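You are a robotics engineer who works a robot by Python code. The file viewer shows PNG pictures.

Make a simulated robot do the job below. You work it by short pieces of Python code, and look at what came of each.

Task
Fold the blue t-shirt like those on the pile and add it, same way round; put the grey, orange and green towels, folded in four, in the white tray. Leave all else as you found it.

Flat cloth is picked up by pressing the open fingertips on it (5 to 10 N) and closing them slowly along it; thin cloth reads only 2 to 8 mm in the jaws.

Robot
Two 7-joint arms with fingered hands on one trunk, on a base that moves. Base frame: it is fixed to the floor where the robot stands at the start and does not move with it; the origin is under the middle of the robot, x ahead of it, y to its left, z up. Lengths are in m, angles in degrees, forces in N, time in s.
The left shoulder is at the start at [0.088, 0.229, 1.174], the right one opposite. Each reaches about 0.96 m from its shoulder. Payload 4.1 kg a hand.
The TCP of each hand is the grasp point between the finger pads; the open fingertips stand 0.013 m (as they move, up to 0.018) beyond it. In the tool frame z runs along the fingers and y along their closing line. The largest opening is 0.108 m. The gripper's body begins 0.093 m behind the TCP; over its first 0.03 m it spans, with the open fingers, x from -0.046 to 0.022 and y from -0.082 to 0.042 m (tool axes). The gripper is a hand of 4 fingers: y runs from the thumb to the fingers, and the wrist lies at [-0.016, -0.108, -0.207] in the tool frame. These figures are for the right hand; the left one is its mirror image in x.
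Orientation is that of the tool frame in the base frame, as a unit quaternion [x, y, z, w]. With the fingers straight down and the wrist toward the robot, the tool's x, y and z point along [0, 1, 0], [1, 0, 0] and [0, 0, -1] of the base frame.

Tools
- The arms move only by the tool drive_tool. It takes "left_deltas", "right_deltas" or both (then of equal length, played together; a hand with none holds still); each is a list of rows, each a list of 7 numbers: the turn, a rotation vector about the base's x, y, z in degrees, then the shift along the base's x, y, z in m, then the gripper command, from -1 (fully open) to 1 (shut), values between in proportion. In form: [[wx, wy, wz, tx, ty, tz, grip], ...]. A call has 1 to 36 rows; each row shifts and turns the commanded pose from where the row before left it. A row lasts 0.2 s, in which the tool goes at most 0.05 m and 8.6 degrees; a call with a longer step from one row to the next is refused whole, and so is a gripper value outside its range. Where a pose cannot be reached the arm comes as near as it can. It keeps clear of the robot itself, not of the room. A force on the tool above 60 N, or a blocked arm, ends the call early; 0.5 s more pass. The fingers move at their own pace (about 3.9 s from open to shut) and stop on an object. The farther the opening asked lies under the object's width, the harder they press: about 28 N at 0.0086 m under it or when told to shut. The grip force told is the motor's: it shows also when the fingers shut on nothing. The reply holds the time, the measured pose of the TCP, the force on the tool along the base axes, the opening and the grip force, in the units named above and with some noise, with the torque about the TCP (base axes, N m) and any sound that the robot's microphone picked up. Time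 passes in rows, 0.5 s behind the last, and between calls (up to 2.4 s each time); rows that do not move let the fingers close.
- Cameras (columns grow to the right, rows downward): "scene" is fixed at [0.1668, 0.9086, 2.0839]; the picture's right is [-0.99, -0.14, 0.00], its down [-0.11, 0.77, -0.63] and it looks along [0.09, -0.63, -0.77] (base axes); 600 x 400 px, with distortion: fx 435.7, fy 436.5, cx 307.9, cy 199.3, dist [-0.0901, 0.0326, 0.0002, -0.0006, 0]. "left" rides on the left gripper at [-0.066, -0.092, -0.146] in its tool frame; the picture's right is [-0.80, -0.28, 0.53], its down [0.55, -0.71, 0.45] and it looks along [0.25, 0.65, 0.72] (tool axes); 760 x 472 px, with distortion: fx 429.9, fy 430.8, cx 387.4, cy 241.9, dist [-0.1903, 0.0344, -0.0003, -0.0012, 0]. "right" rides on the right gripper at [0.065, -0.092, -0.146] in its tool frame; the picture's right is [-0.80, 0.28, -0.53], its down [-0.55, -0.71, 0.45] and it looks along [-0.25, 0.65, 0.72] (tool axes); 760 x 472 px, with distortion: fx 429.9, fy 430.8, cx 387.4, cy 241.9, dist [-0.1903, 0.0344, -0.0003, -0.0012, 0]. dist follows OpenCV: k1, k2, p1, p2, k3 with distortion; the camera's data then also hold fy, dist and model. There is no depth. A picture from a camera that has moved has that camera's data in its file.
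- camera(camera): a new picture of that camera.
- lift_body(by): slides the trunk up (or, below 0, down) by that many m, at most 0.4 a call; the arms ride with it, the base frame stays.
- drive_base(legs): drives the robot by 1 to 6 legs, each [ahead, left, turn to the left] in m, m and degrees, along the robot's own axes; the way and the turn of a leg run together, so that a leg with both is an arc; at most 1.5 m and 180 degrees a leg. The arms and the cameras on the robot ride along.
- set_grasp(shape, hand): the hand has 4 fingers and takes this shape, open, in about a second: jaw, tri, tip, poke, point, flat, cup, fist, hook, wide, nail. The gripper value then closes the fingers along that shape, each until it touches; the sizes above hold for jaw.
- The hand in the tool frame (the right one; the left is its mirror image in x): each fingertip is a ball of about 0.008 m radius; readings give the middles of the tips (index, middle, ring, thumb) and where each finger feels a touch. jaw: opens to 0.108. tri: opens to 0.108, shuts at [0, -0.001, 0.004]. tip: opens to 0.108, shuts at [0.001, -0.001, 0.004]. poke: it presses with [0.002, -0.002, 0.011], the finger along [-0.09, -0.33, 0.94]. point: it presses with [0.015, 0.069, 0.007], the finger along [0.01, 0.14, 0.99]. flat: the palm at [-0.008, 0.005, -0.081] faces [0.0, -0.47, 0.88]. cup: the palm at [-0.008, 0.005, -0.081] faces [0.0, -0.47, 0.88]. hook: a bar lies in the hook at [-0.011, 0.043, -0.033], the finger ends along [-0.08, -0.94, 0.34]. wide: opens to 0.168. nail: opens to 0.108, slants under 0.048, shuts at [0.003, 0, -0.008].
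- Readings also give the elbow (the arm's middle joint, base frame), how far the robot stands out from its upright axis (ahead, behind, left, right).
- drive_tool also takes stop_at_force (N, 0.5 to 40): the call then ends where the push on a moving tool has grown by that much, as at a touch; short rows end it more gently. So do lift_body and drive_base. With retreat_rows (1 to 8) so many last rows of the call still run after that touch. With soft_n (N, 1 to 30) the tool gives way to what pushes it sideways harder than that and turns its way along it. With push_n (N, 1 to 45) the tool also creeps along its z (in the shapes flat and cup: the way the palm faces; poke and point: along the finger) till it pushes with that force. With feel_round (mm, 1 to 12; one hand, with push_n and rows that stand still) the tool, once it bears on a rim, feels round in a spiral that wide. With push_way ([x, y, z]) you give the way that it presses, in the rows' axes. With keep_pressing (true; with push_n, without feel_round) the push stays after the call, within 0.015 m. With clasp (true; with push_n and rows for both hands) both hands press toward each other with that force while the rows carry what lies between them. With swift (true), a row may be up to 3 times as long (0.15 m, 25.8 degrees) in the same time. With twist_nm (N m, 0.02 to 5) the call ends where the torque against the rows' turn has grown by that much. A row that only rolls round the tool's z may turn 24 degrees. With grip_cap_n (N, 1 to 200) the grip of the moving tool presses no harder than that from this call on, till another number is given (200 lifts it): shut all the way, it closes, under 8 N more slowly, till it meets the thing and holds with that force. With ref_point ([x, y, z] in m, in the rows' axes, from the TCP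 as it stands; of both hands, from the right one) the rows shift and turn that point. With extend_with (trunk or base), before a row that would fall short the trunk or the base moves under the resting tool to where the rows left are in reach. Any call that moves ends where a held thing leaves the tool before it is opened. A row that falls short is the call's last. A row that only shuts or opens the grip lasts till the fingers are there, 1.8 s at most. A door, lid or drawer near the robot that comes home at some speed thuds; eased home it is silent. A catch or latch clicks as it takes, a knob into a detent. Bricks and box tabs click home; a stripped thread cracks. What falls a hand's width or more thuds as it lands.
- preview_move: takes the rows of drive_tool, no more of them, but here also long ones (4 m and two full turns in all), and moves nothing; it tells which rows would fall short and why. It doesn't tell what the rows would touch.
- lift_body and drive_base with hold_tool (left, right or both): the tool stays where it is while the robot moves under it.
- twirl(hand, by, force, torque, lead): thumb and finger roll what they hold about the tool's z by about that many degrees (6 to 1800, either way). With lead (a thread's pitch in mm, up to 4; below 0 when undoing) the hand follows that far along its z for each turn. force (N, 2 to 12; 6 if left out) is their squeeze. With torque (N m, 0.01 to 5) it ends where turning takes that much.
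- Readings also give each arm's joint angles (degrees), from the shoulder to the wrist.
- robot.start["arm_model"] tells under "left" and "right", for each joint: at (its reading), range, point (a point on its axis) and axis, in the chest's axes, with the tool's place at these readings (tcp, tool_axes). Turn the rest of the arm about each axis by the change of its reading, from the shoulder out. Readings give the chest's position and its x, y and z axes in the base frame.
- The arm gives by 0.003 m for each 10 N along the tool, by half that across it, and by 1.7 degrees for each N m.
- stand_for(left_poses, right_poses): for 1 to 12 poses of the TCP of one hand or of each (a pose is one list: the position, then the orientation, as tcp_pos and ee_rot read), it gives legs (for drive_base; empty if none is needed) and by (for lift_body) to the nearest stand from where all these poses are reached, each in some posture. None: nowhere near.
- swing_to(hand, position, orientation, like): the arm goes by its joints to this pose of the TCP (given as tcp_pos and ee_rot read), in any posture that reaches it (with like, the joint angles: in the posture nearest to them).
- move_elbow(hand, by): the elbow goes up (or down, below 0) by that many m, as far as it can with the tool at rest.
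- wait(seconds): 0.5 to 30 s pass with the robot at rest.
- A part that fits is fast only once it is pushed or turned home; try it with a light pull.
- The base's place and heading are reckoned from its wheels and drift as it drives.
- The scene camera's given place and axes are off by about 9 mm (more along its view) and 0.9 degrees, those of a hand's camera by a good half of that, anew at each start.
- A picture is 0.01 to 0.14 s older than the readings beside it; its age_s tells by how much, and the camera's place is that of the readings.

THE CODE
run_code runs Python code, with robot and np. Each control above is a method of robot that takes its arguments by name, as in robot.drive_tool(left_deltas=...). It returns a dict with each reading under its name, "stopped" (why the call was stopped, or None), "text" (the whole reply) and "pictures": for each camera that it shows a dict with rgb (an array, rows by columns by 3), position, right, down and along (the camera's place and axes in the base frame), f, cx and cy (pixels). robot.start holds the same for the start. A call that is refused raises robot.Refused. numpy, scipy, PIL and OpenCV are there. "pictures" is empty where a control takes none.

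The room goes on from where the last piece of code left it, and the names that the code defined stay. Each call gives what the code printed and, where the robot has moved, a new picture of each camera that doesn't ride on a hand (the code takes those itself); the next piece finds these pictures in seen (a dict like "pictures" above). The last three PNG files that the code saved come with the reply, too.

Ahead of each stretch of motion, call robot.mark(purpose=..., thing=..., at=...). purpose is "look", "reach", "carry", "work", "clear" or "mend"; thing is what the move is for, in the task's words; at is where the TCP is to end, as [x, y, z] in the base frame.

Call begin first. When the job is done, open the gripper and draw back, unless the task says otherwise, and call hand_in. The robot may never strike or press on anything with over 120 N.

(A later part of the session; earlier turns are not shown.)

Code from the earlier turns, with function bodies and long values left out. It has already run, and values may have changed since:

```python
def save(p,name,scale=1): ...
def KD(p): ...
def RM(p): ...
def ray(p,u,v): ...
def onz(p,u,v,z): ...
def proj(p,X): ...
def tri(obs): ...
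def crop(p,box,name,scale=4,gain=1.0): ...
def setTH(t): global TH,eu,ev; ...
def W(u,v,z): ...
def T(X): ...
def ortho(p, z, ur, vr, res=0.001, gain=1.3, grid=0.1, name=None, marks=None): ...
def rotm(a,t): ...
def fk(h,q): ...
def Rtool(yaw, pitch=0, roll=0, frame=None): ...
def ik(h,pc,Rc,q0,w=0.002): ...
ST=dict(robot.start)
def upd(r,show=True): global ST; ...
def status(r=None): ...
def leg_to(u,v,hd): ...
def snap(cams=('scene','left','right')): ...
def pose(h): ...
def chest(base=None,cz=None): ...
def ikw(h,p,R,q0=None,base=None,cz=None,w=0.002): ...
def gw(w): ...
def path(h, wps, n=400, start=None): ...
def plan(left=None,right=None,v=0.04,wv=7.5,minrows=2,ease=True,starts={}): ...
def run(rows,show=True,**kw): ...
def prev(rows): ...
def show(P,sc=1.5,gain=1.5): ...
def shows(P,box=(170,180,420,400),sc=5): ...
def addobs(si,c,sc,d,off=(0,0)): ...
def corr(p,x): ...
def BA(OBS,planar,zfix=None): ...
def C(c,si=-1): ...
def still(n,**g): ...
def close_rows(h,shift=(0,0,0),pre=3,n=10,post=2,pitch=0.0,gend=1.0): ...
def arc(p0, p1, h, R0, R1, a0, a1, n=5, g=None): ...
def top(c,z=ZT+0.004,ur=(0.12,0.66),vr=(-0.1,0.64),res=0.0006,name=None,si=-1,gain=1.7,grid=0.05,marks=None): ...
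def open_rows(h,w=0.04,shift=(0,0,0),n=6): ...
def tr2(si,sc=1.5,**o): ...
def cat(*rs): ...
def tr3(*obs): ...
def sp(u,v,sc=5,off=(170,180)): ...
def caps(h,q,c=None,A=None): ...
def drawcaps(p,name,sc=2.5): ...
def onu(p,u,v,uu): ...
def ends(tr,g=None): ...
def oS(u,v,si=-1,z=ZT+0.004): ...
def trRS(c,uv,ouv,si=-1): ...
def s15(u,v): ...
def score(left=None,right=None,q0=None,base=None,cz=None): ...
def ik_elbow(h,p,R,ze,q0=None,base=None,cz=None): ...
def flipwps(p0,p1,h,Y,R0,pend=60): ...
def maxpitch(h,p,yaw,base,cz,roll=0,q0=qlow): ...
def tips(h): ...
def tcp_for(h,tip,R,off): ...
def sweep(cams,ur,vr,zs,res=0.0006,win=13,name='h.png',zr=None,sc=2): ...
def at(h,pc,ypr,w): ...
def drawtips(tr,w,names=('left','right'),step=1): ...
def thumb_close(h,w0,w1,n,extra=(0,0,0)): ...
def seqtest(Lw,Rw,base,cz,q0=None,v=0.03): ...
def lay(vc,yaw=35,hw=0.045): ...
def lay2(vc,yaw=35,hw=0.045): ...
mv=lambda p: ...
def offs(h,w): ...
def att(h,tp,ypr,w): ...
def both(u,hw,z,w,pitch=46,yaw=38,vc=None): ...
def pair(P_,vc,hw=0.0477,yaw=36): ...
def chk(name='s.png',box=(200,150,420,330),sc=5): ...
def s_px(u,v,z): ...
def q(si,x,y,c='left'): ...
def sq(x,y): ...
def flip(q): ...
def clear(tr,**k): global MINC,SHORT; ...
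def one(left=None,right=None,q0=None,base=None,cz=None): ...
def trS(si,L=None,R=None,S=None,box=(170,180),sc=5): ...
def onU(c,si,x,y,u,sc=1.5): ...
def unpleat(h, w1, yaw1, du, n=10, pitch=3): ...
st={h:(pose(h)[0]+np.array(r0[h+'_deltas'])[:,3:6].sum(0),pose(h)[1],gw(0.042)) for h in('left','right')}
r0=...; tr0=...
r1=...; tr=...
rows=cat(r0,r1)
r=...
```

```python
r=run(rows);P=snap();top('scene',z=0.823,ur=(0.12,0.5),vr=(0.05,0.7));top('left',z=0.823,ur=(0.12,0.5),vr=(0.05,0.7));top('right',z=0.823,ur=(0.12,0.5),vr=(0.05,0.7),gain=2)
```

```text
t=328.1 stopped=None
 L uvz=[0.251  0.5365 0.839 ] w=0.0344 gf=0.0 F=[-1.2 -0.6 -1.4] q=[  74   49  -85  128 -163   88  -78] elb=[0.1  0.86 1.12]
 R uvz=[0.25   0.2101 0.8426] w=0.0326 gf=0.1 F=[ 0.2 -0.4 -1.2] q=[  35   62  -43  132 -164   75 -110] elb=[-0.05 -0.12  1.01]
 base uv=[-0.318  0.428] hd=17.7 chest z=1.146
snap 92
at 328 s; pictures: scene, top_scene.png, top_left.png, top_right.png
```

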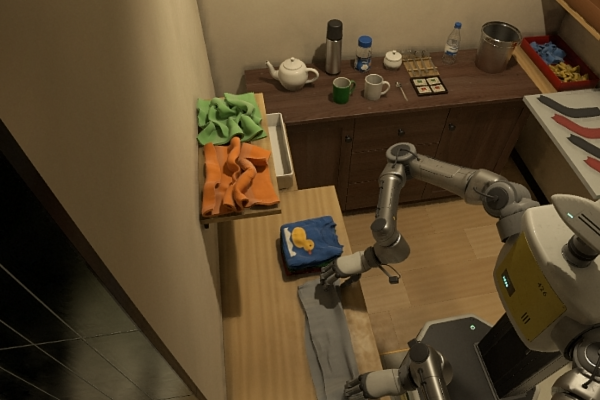

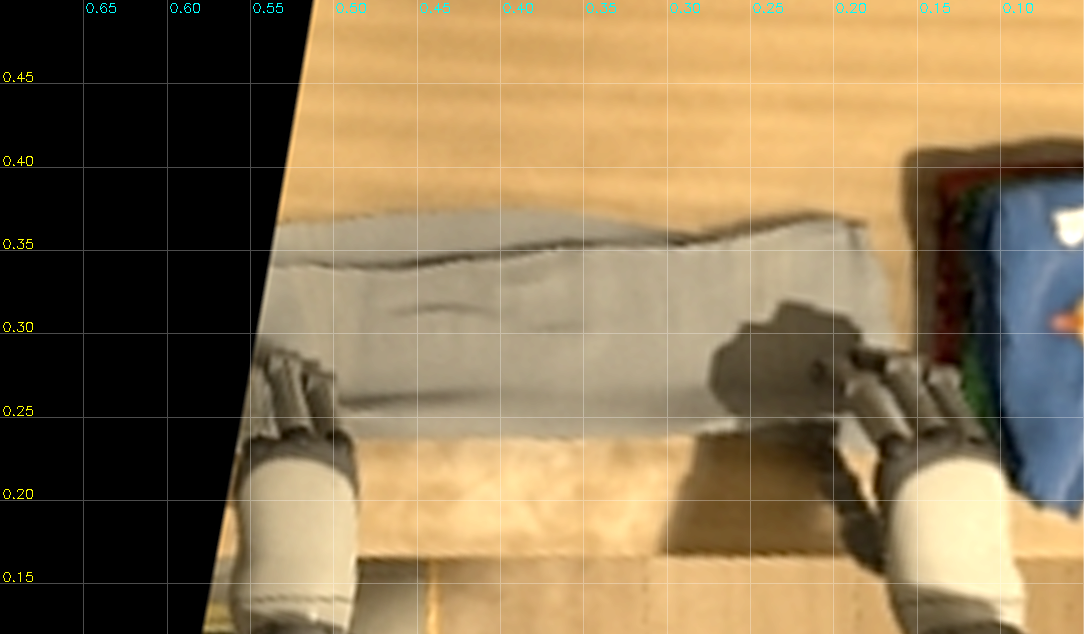

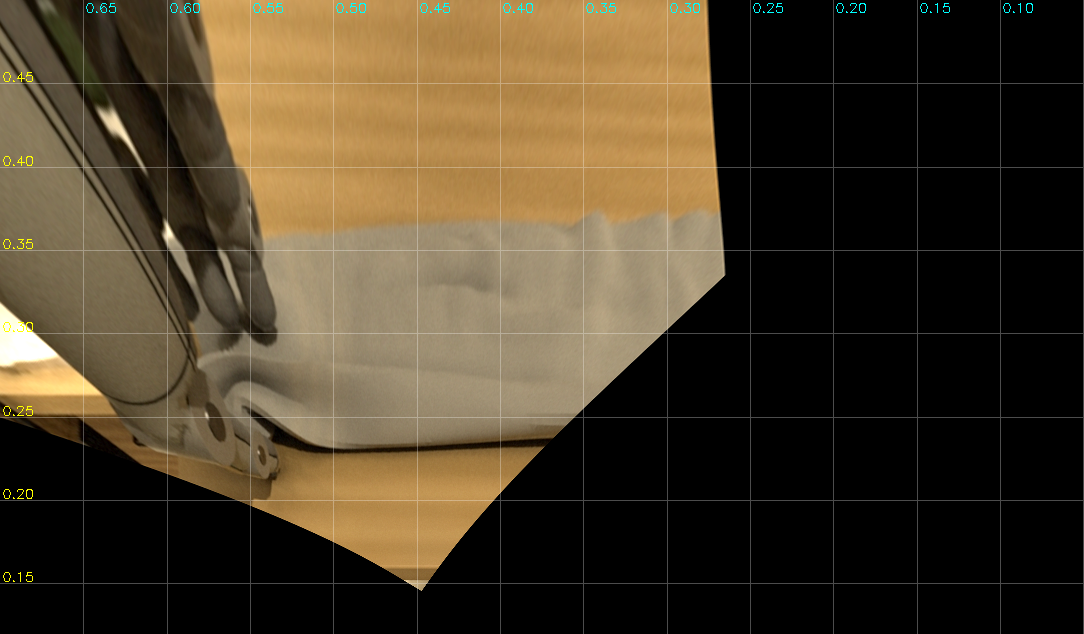

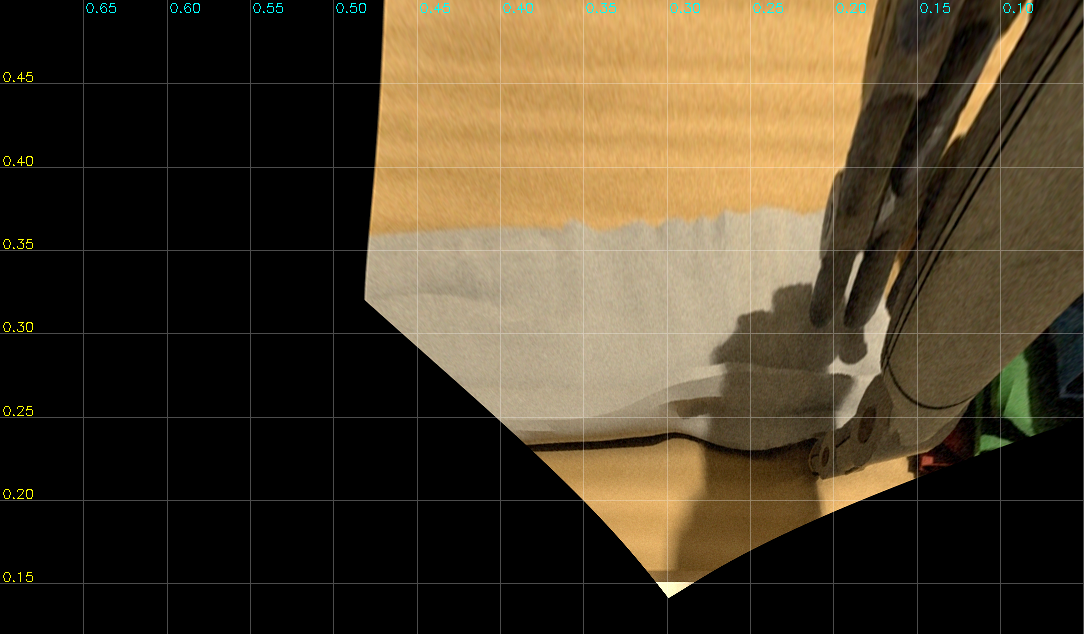

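```python
print(r['text'][:400])
for pit1 in (12,8):
    rows,tr=plan(left=[((0.25,0.537,0.868),Rtool(0,17,0),gw(0.045)),((0.24,0.60,0.93),Rtool(0,10,0),gw(0.055))],
           right=[((0.25,0.213,0.872),Rtool(0,pit1,0),gw(0.045)),((0.27,0.27,0.915),Rtool(-28,4,0),gw(0.07))],v=0.025,wv=6,ease=False)
    clear(tr);r=prev(rows)
    if MINC>0.012 and 'every row' in r['text']:
        r=run(rows);P=snap();top('scene',z=0.823,ur=(0.12,0.5),vr=(0.05,0.7));top('left',z=0.823,ur=(0.12,0.5),vr=(0.05,0.7));top('right',z=0.823,ur=(0.12,0.5),vr=(0.05,0.7),gain=2);break
```

```text
clock: 328.1
left_tcp_pos: [0.077, 0.5873, 0.839]
left_ee_rot: [0.58, 0.793, 0.152, 0.109]
left_wrist_force: [-1.2, -0.6, -1.4]
left_moment: [0.07, -0.19, 0.14]
left_grip_width: 0.0344
left_gripper_force: 0.0
left_shape: jaw
left_fingertips: [[-0.009, 0.0274, 0.0034], [0.0093, 0.0272, 0.0042], [0.0272, 0.026, 0.0004], [0.002, -0.0261, 0.0034]]
left_joint angles: [73.5, 49.3, -85.2, 127.9, -163.4, 
n 8 short {} {('right', 'pile'): ((0.033), 'palm', 0)} {'left': array([  84.,   67.,  -81.,  128., -135.,   74.,  -90.]), 'right': array([  58.,   44.,  -43.,  116., -145.,  114.,  -96.])}
7 rows; every row is in reach
left fingertips at the last pose, as now bent (base frame): [[0.077, 0.646, 0.931], [0.072, 0.663, 0.931], [0.066, 0.679, 0.934], [0.02, 0.638, 0.922]]
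right fingertips at the last pose, as now bent (base frame): [[0.206, 0.342, 0.913], [0.201, 0.324, 0.913], [0.199, 0.307, 0.917], [0.146, 0.342, 0.91]]
t=330.3 stopped=None
 L uvz=[0.2398 0.5999 0.9295] w=0.0540 gf=0.0 F=[-0.2 -1.1 -0.2] q=[  83   67  -79  129 -135   75  -91] elb=[0.04 0.93 1.22]
 R uvz=[0.2695 0.2705 0.9148] w=0.0706 gf=0.0 F=[ 0.4  0.  -1.4] q=[  62   47  -49  116 -141  111  -90] elb=[ 0.09 -0.01  1.07]
 base uv=[-0.318  0.428] hd=17.7 chest z=1.146
snap 93
at 330 s; pictures: scene, top_scene.png, top_left.png, top_right.png
```

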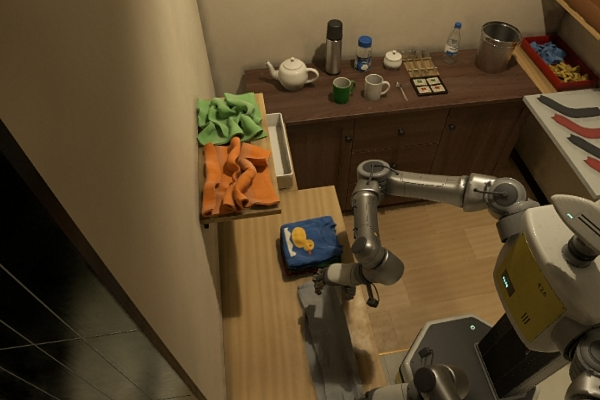

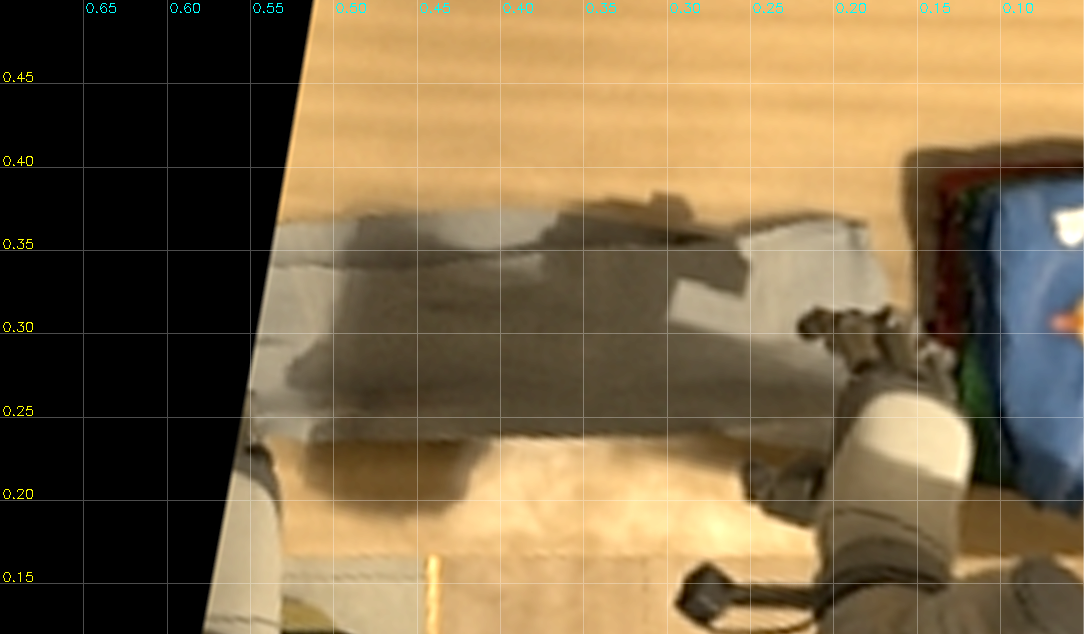

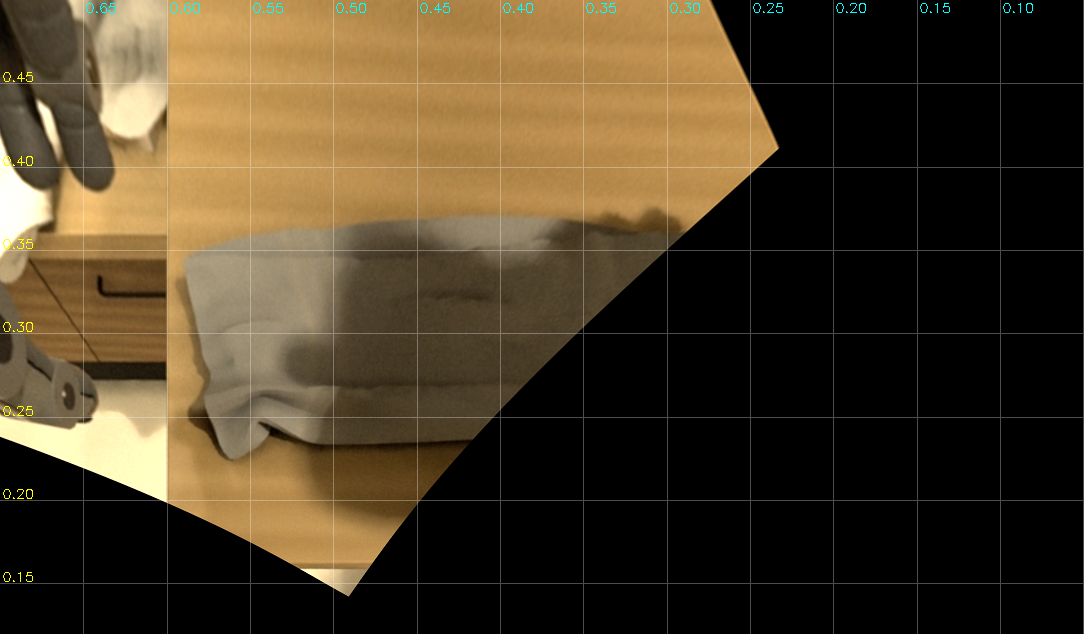

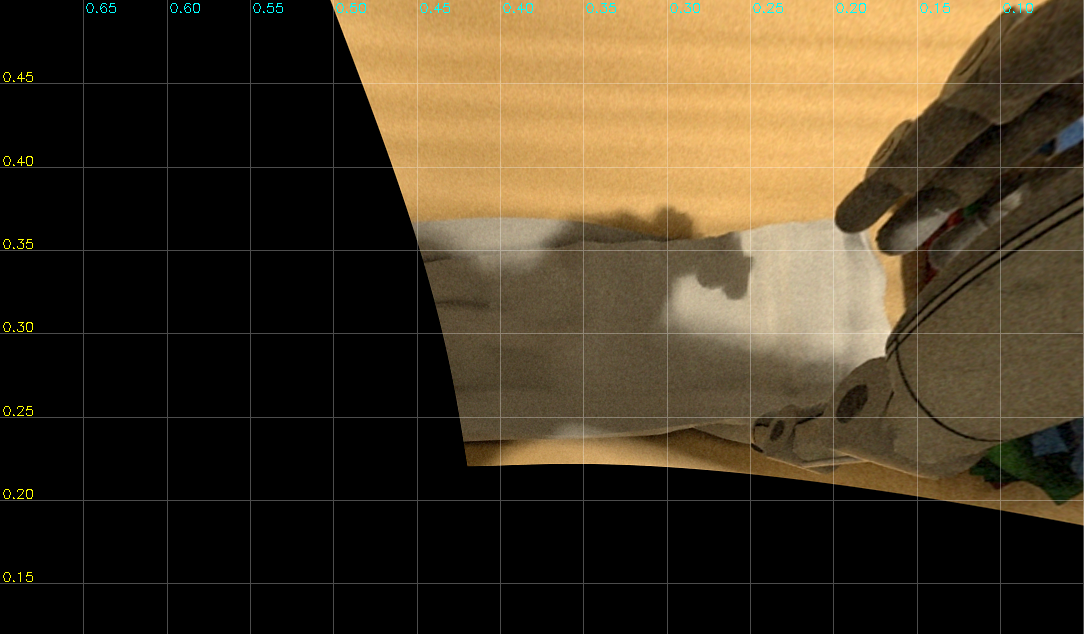

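```python
robot.mark(purpose='reach',thing='grey towel',at=list(W(0.305,0.377,0.84)))
for yaw in(-90,-86,-82):
    rows,tr=plan(right=[((0.295,0.35,0.895),Rtool(-65,2,0),gw(0.085)),((0.305,0.377,0.862),Rtool(yaw,1,0),gw(0.09)),((0.305,0.377,0.841),Rtool(yaw,1,0),gw(0.09))],v=0.02,wv=7)
    clear(tr);r=prev(rows)
    if MINC>0.012 and 'every row' in r['text']:
        r=run(rows);P=snap();show(P,1.3);top('scene',z=0.823,ur=(0.12,0.5),vr=(0.05,0.7));break
```

```text
n 13 short {} {'arms': ((0.045), 'palm', 'wrist', 12)} {'right': array([  84.,   20.,  -82.,   65., -110.,  113.,  -32.])}
12 rows; every row is in reach
right fingertips at the last pose, as now bent (base frame): [[0.198, 0.414, 0.838], [0.181, 0.407, 0.838], [0.164, 0.402, 0.842], [0.159, 0.491, 0.837]]
t=333.9 stopped=None
 L uvz=[0.2399 0.601  0.9296] w=0.0540 gf=0.0 F=[-0.1 -1.2 -1.2] q=[  82   66  -79  129 -135   75  -90] elb=[0.04 0.93 1.22]
 R uvz=[0.305  0.3765 0.8407] w=0.0895 gf=0.0 F=[-1.5  0.9 -0.6] q=[  85   21  -85   66 -107  111  -30] elb=[0.16 0.19 1.14]
 base uv=[-0.318  0.428] hd=17.7 chest z=1.150
snap 94
at 334 s; pictures: scene, l.png, r.png, top_scene.png
```

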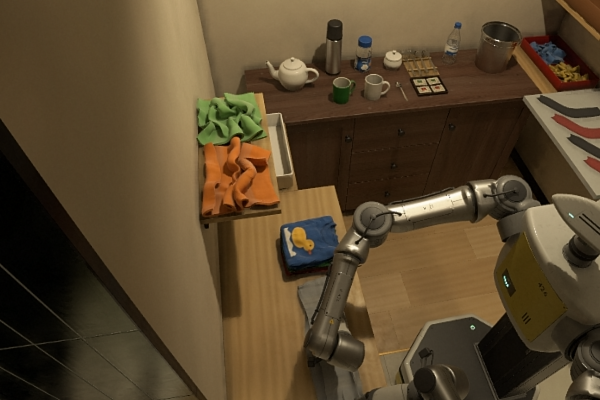

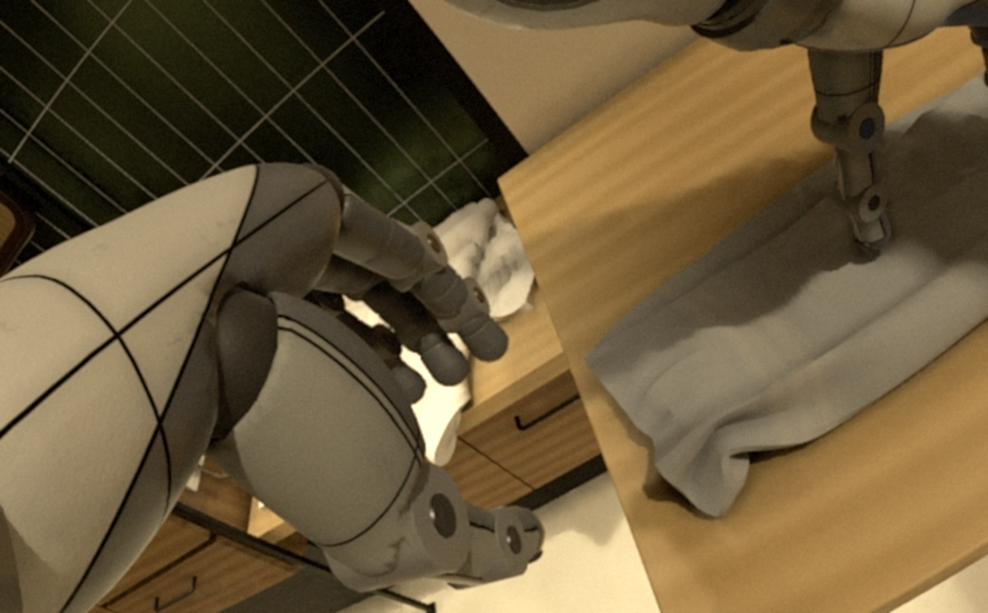

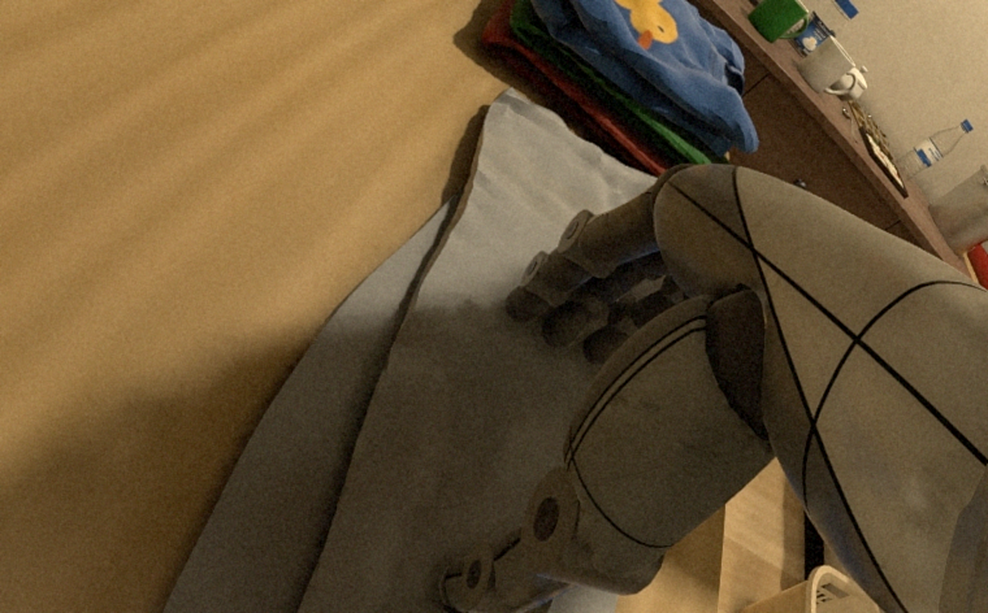

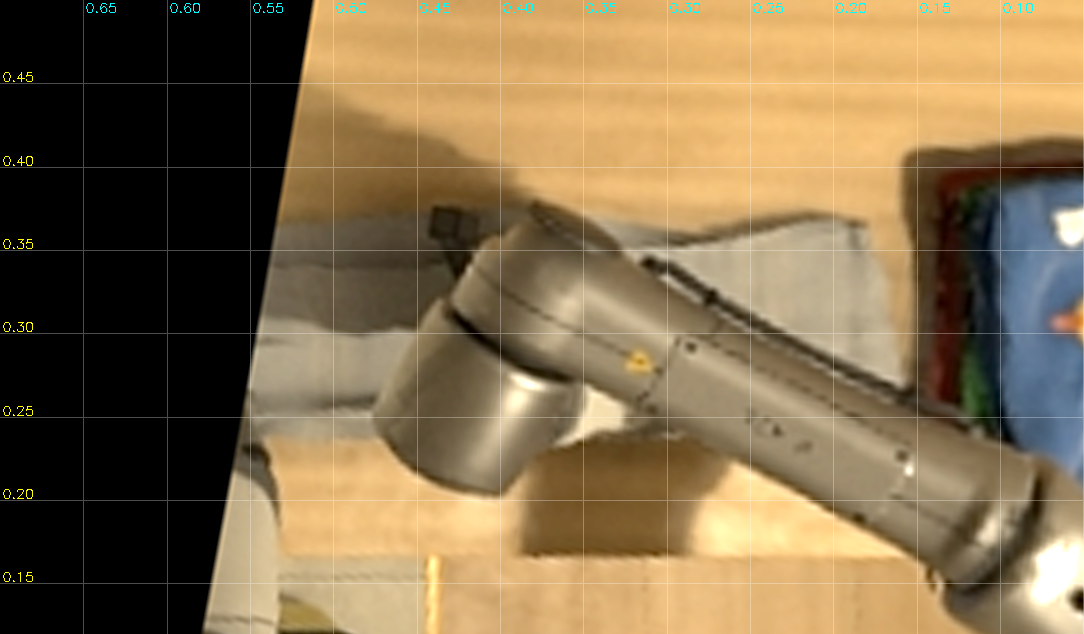

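```python
rows={'right_deltas':close_rows('right',pre=4,n=16,post=2)}
r=run(rows,push_n=8,grip_cap_n=15)
P=snap();show(P,1.3);top('scene',z=0.823,ur=(0.12,0.5),vr=(0.05,0.7))
```

```text
t=340.8 stopped=None
 L uvz=[0.2395 0.6011 0.9298] w=0.0540 gf=0.0 F=[-0.1 -0.7 -0.8] q=[  82   66  -79  129 -135   75  -90] elb=[0.04 0.93 1.22]
 R uvz=[0.3057 0.3757 0.8312] w=0.0191 gf=14.9 F=[-0.9 -0.1  8. ] q=[  85   20  -85   64 -108  110  -31] elb=[0.16 0.2  1.13]
 base uv=[-0.318  0.428] hd=17.7 chest z=1.150
snap 95
at 341 s; pictures: scene, l.png, r.png, top_scene.png
```

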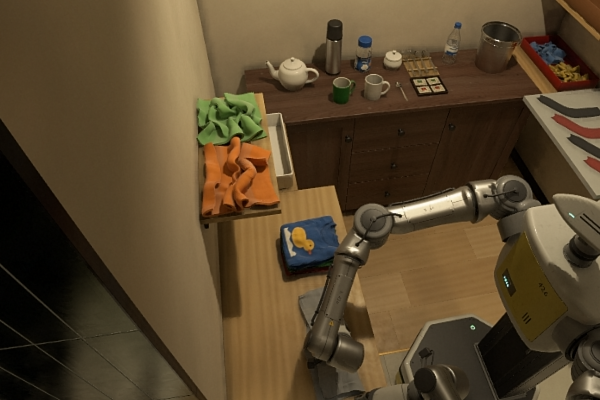

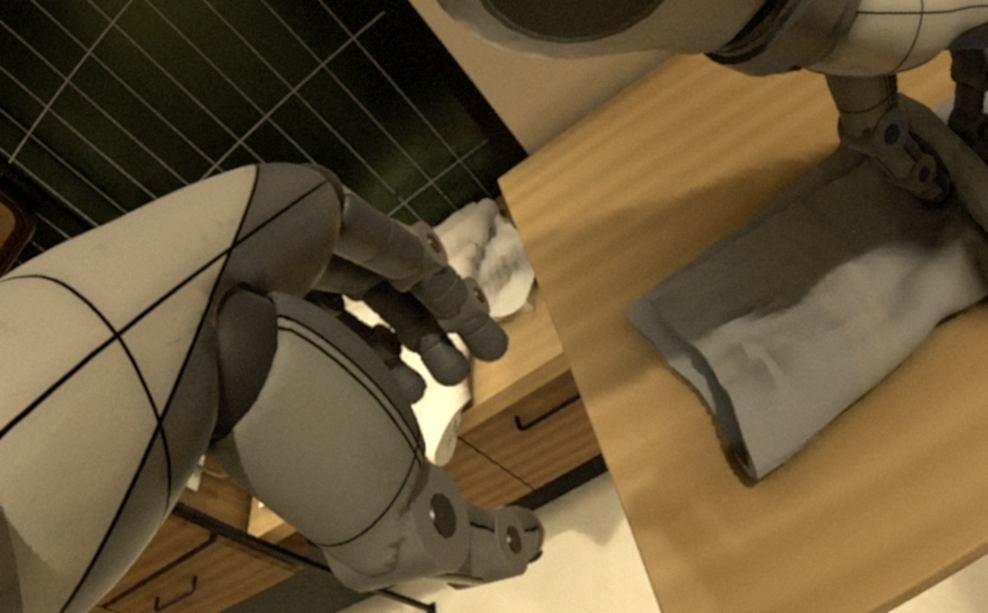

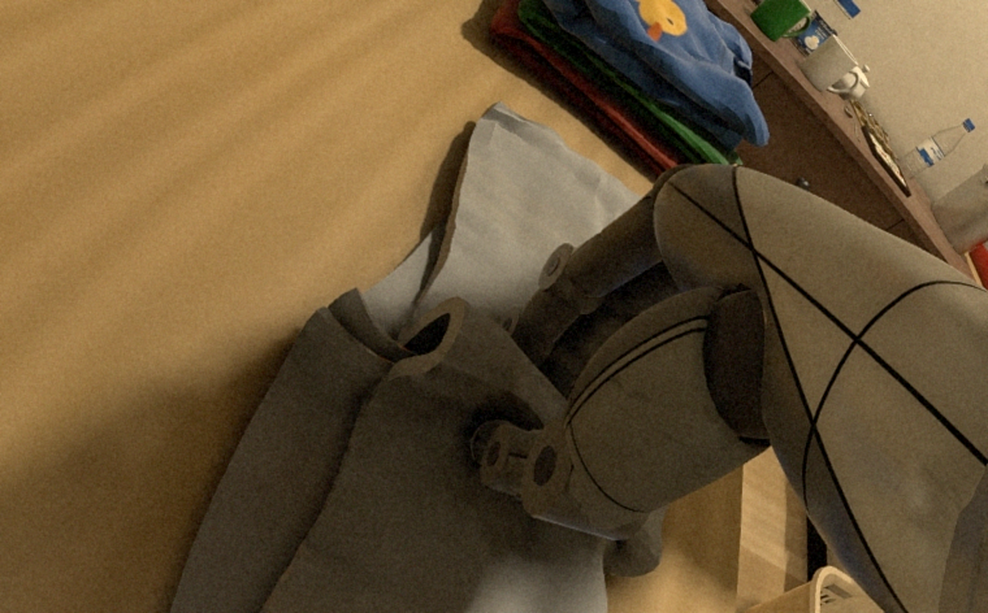

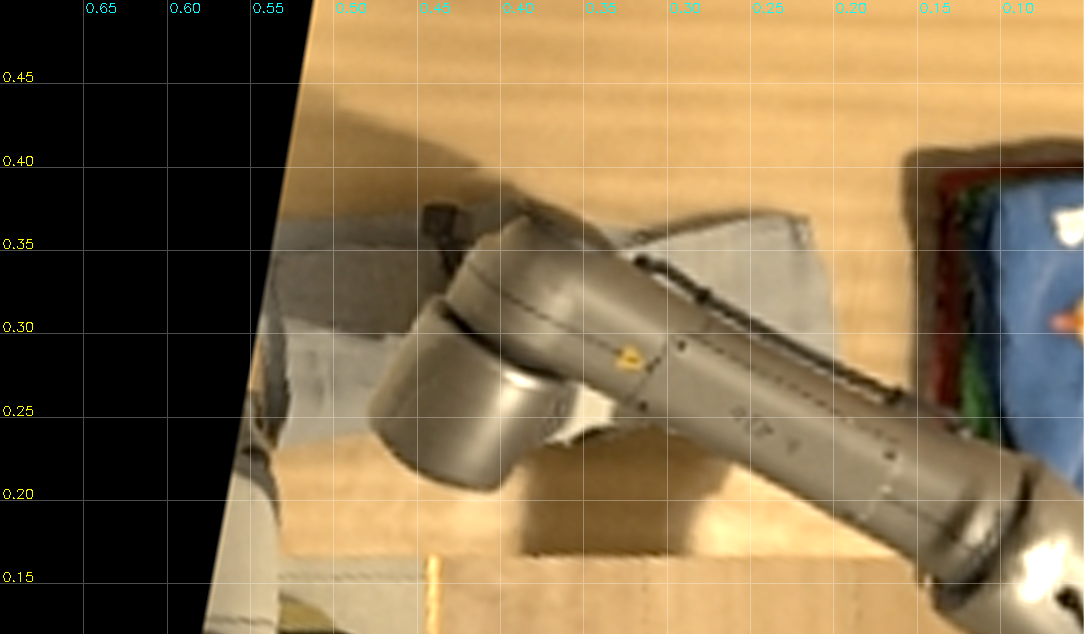

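```python
robot.mark(purpose='work',thing='grey towel',at=list(W(0.305,0.37,1.06)))
rows,tr=plan(right=[((0.305,0.376,0.93),Rtool(-88,1,0),None)],v=0.016,wv=7)
clear(tr);r=prev(rows)
if MINC>0.012 and 'every row' in r['text']:
    r=run(rows);P=snap();show(P,1.3);shows(P,box=(240,240,400,400),sc=6)
```

```text
n 9 short {} {'arms': ((0.046), 'palm', 'wrist', 0)} {'right': array([  93.,   25.,  -85.,   69., -101.,  114.,  -33.])}
8 rows; every row is in reach
right fingertips at the last pose, as now bent (base frame): [[0.189, 0.439, 0.923], [0.174, 0.432, 0.923], [0.156, 0.429, 0.925], [0.174, 0.46, 0.925]]
t=342.9 stopped=None
 L uvz=[0.2399 0.6012 0.9295] w=0.0540 gf=0.1 F=[-1.1 -0.1 -0.6] q=[  82   66  -79  129 -135   75  -90] elb=[0.04 0.93 1.22]
 R uvz=[0.3043 0.3769 0.9264] w=0.0135 gf=14.7 F=[ 0.4  0.  -2.7] q=[ 104   24 -103   70  -84  102  -32] elb=[0.15 0.21 1.26]
 base uv=[-0.318  0.428] hd=17.7 chest z=1.150
snap 96
at 343 s; pictures: scene, l.png, r.png, s.png
```

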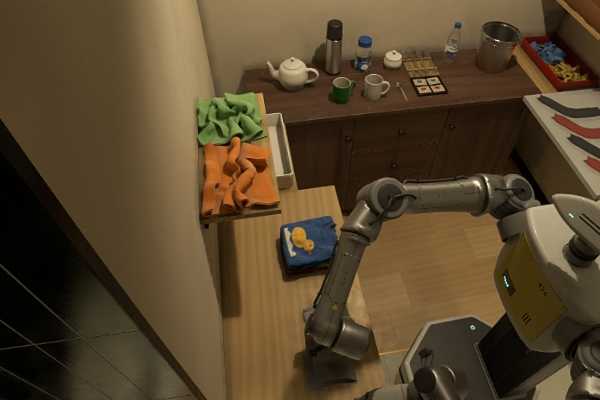

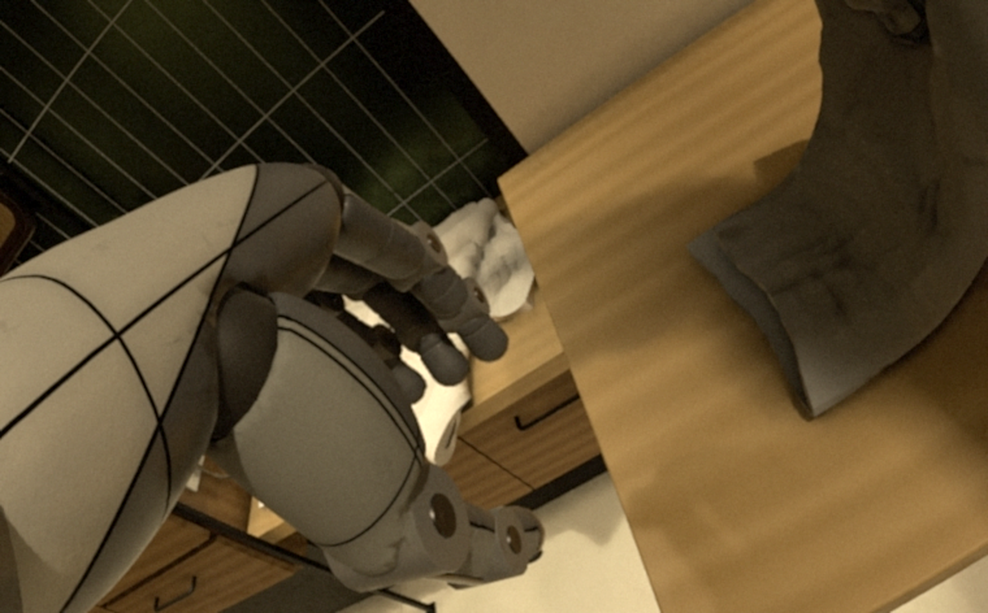

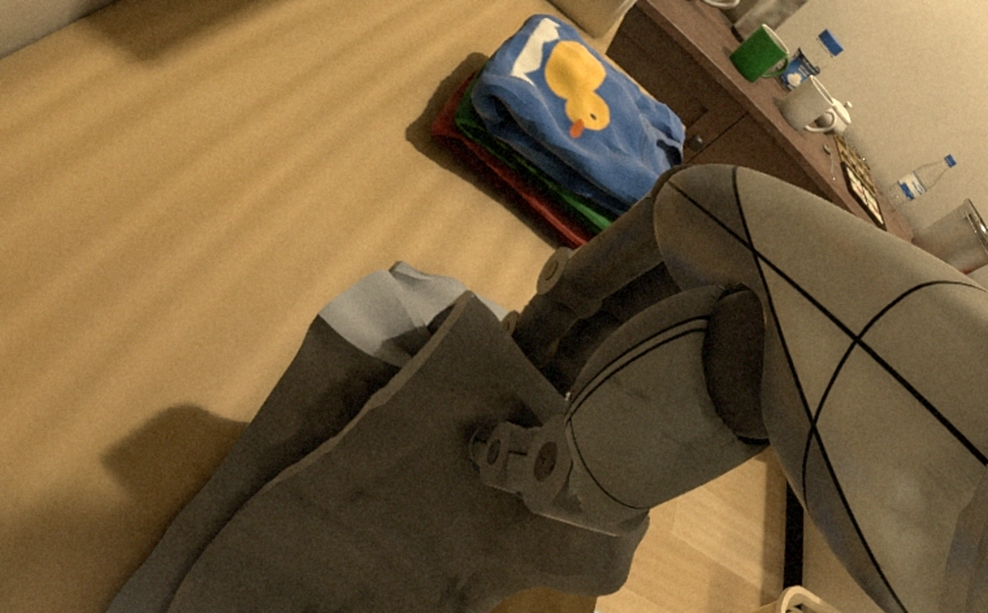

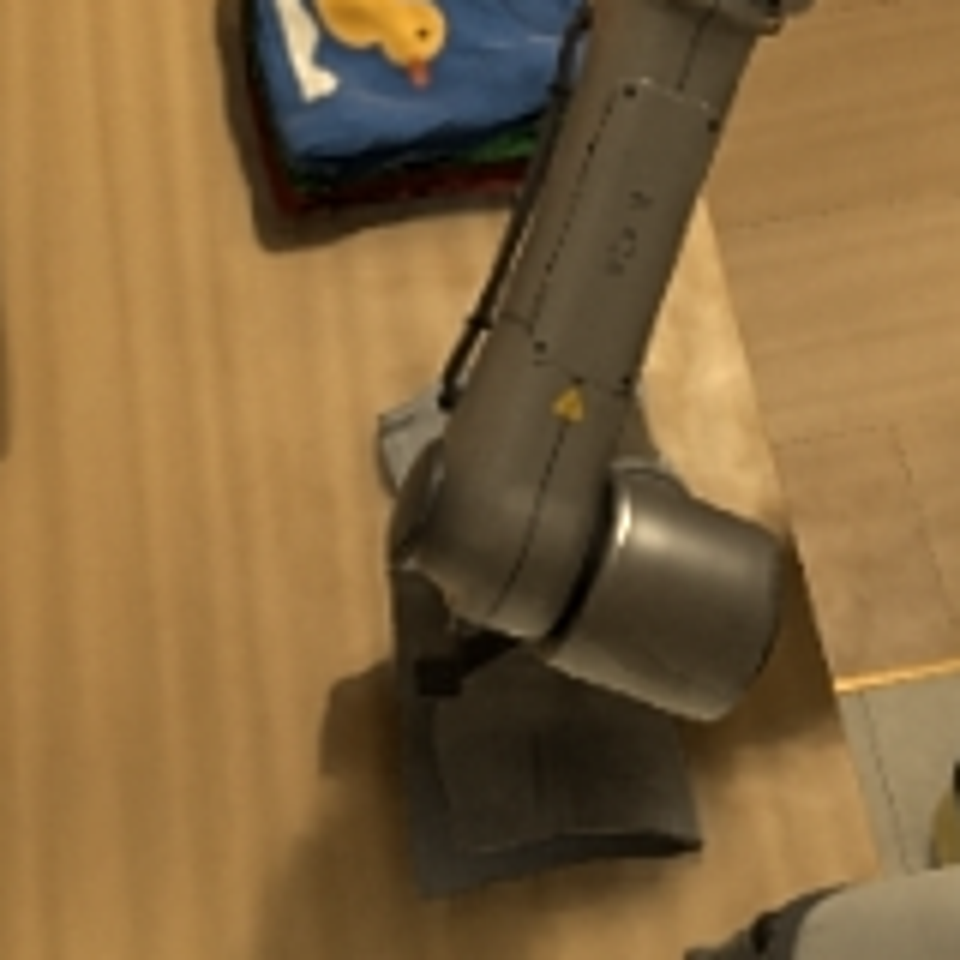

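```python
c=C('right',-1)
for nm,(x,y) in dict(bot_apex=(320,315),top_apex=(468,293),botc=(385,362)).items():
    o,d=ray(c,x/1.3,y/1.3);o=T(o);d=T(d)
    print(nm,[(o+d*(v-o[1])/d[1]).round(3) for v in(0.36,0.377)],[(o+d*(u-o[0])/d[0]).round(3) for u in(0.36,0.375)])
crop(P['right'],(130,170,500,472),'r.png',3,2.6);crop(P['left'],(480,0,760,340),'l.png',3,2.8)
```

```text
bot_apex [array([0.375, 0.36 , 0.889]), array([0.374, 0.377, 0.917])] [array([0.36 , 0.609, 1.288]), array([0.375, 0.363, 0.894])]
top_apex [array([0.342, 0.36 , 0.947]), array([0.346, 0.377, 0.965])] [array([0.36 , 0.438, 1.032]), array([0.375, 0.502, 1.102])]
botc [array([0.345, 0.36 , 0.888]), array([0.349, 0.377, 0.915])] [array([0.36 , 0.432, 1.005]), array([0.375, 0.506, 1.123])]
at 343 s; pictures: r.png, l.png
```

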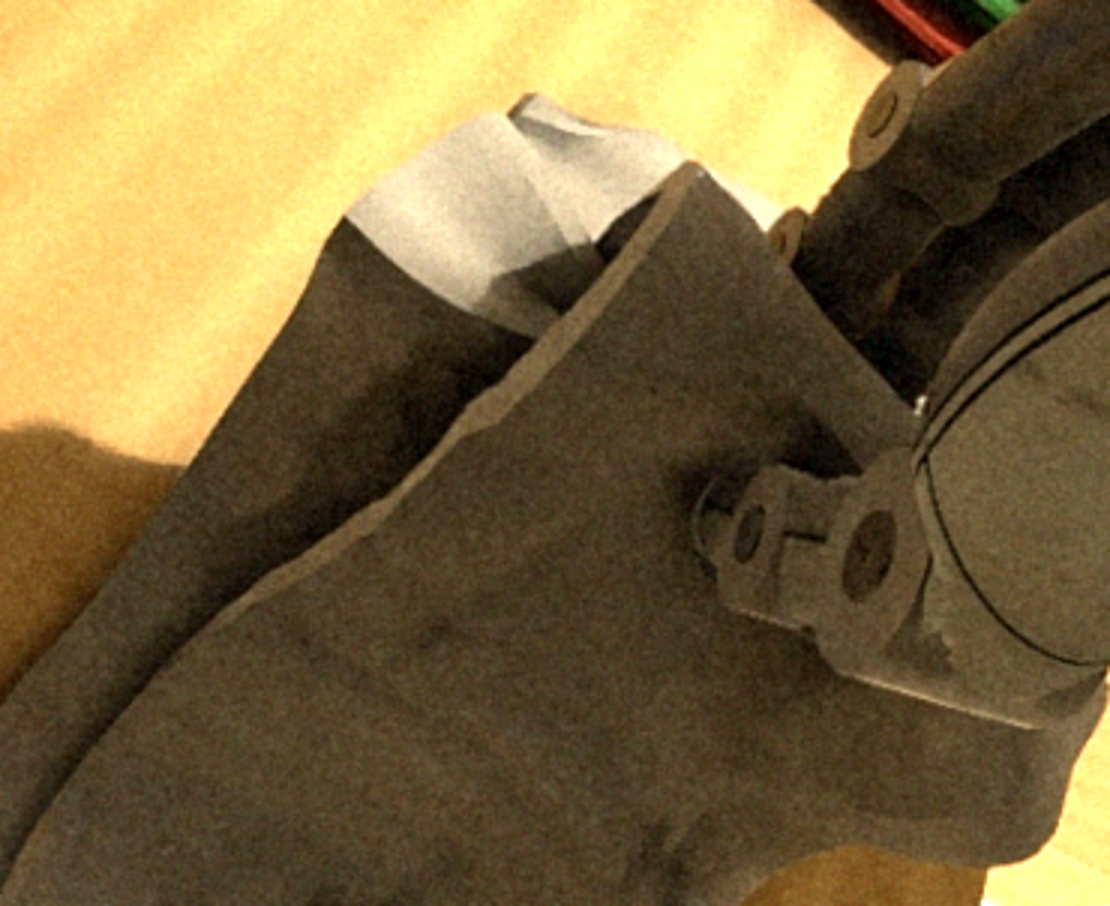

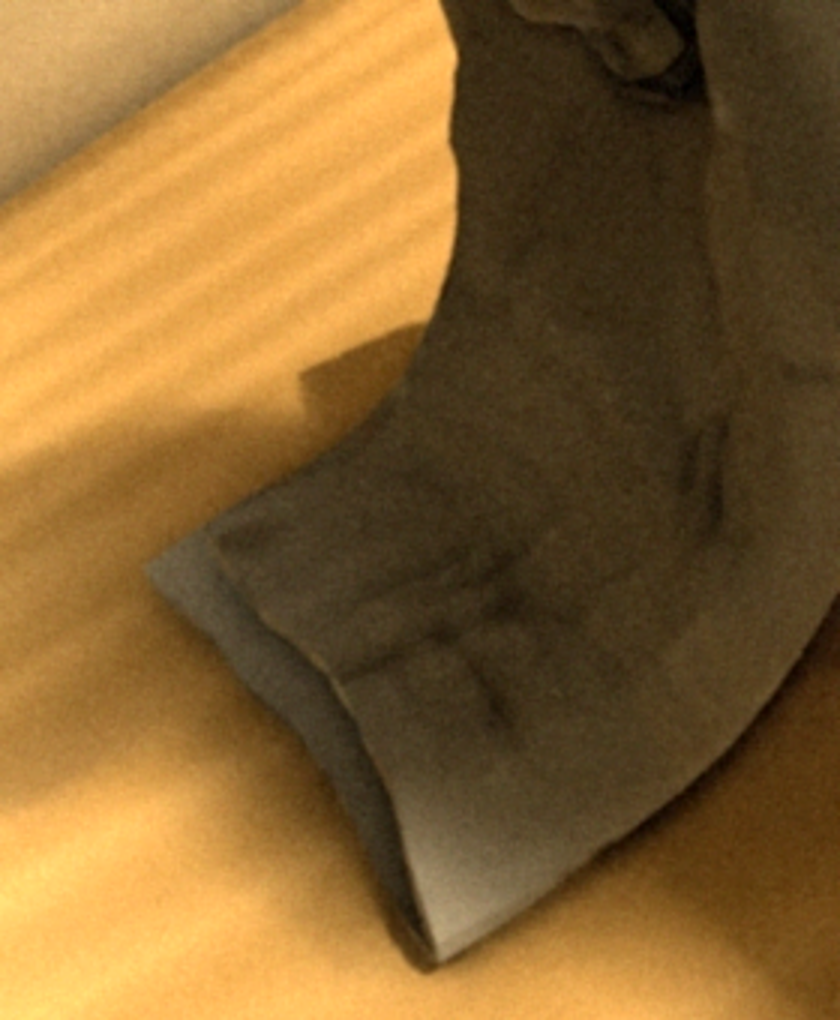

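```python
rows,tr=plan(right=[((0.303,0.375,1.0),Rtool(-86,1,0),None),((0.298,0.36,1.05),Rtool(-72,3,0),None)],
             left=[((0.238,0.62,0.98),Rtool(0,14,0),None),((0.235,0.64,1.02),Rtool(0,18,0),None)],v=0.018,wv=5)
clear(tr);r=prev(rows)
if MINC>0.012 and 'every row' in r['text']:
    r=run(rows);P=snap();show(P,1.3,2.0);shows(P,box=(240,240,400,400),sc=6)
```

```text
n 10 short {} {} {'left': array([  88.,   78.,  -75.,  134., -132.,   73.,  -94.]), 'right': array([ 114.,   33., -100.,   79.,  -87.,  104.,  -47.])}
9 rows; every row is in reach
left fingertips at the last pose, as now bent (base frame): [[0.066, 0.682, 1.028], [0.06, 0.7, 1.027], [0.054, 0.717, 1.03], [-0.001, 0.673, 1.007]]
right fingertips at the last pose, as now bent (base frame): [[0.19, 0.426, 1.046], [0.176, 0.415, 1.046], [0.161, 0.408, 1.049], [0.171, 0.441, 1.047]]
t=346.1 stopped=None
 L uvz=[0.2346 0.6384 1.0202] w=0.0540 gf=0.0 F=[-0.8  0.3 -1.6] q=[  89   78  -74  135 -130   74  -95] elb=[-0.02  0.97  1.26]
 R uvz=[0.2986 0.3598 1.0501] w=0.0124 gf=14.7 F=[-1.3 -0.1 -2.5] q=[ 119   33 -107   80  -82   99  -47] elb=[0.1  0.18 1.36]
 base uv=[-0.318  0.428] hd=17.7 chest z=1.142
snap 97
at 346 s; pictures: scene, l.png, r.png, s.png
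```

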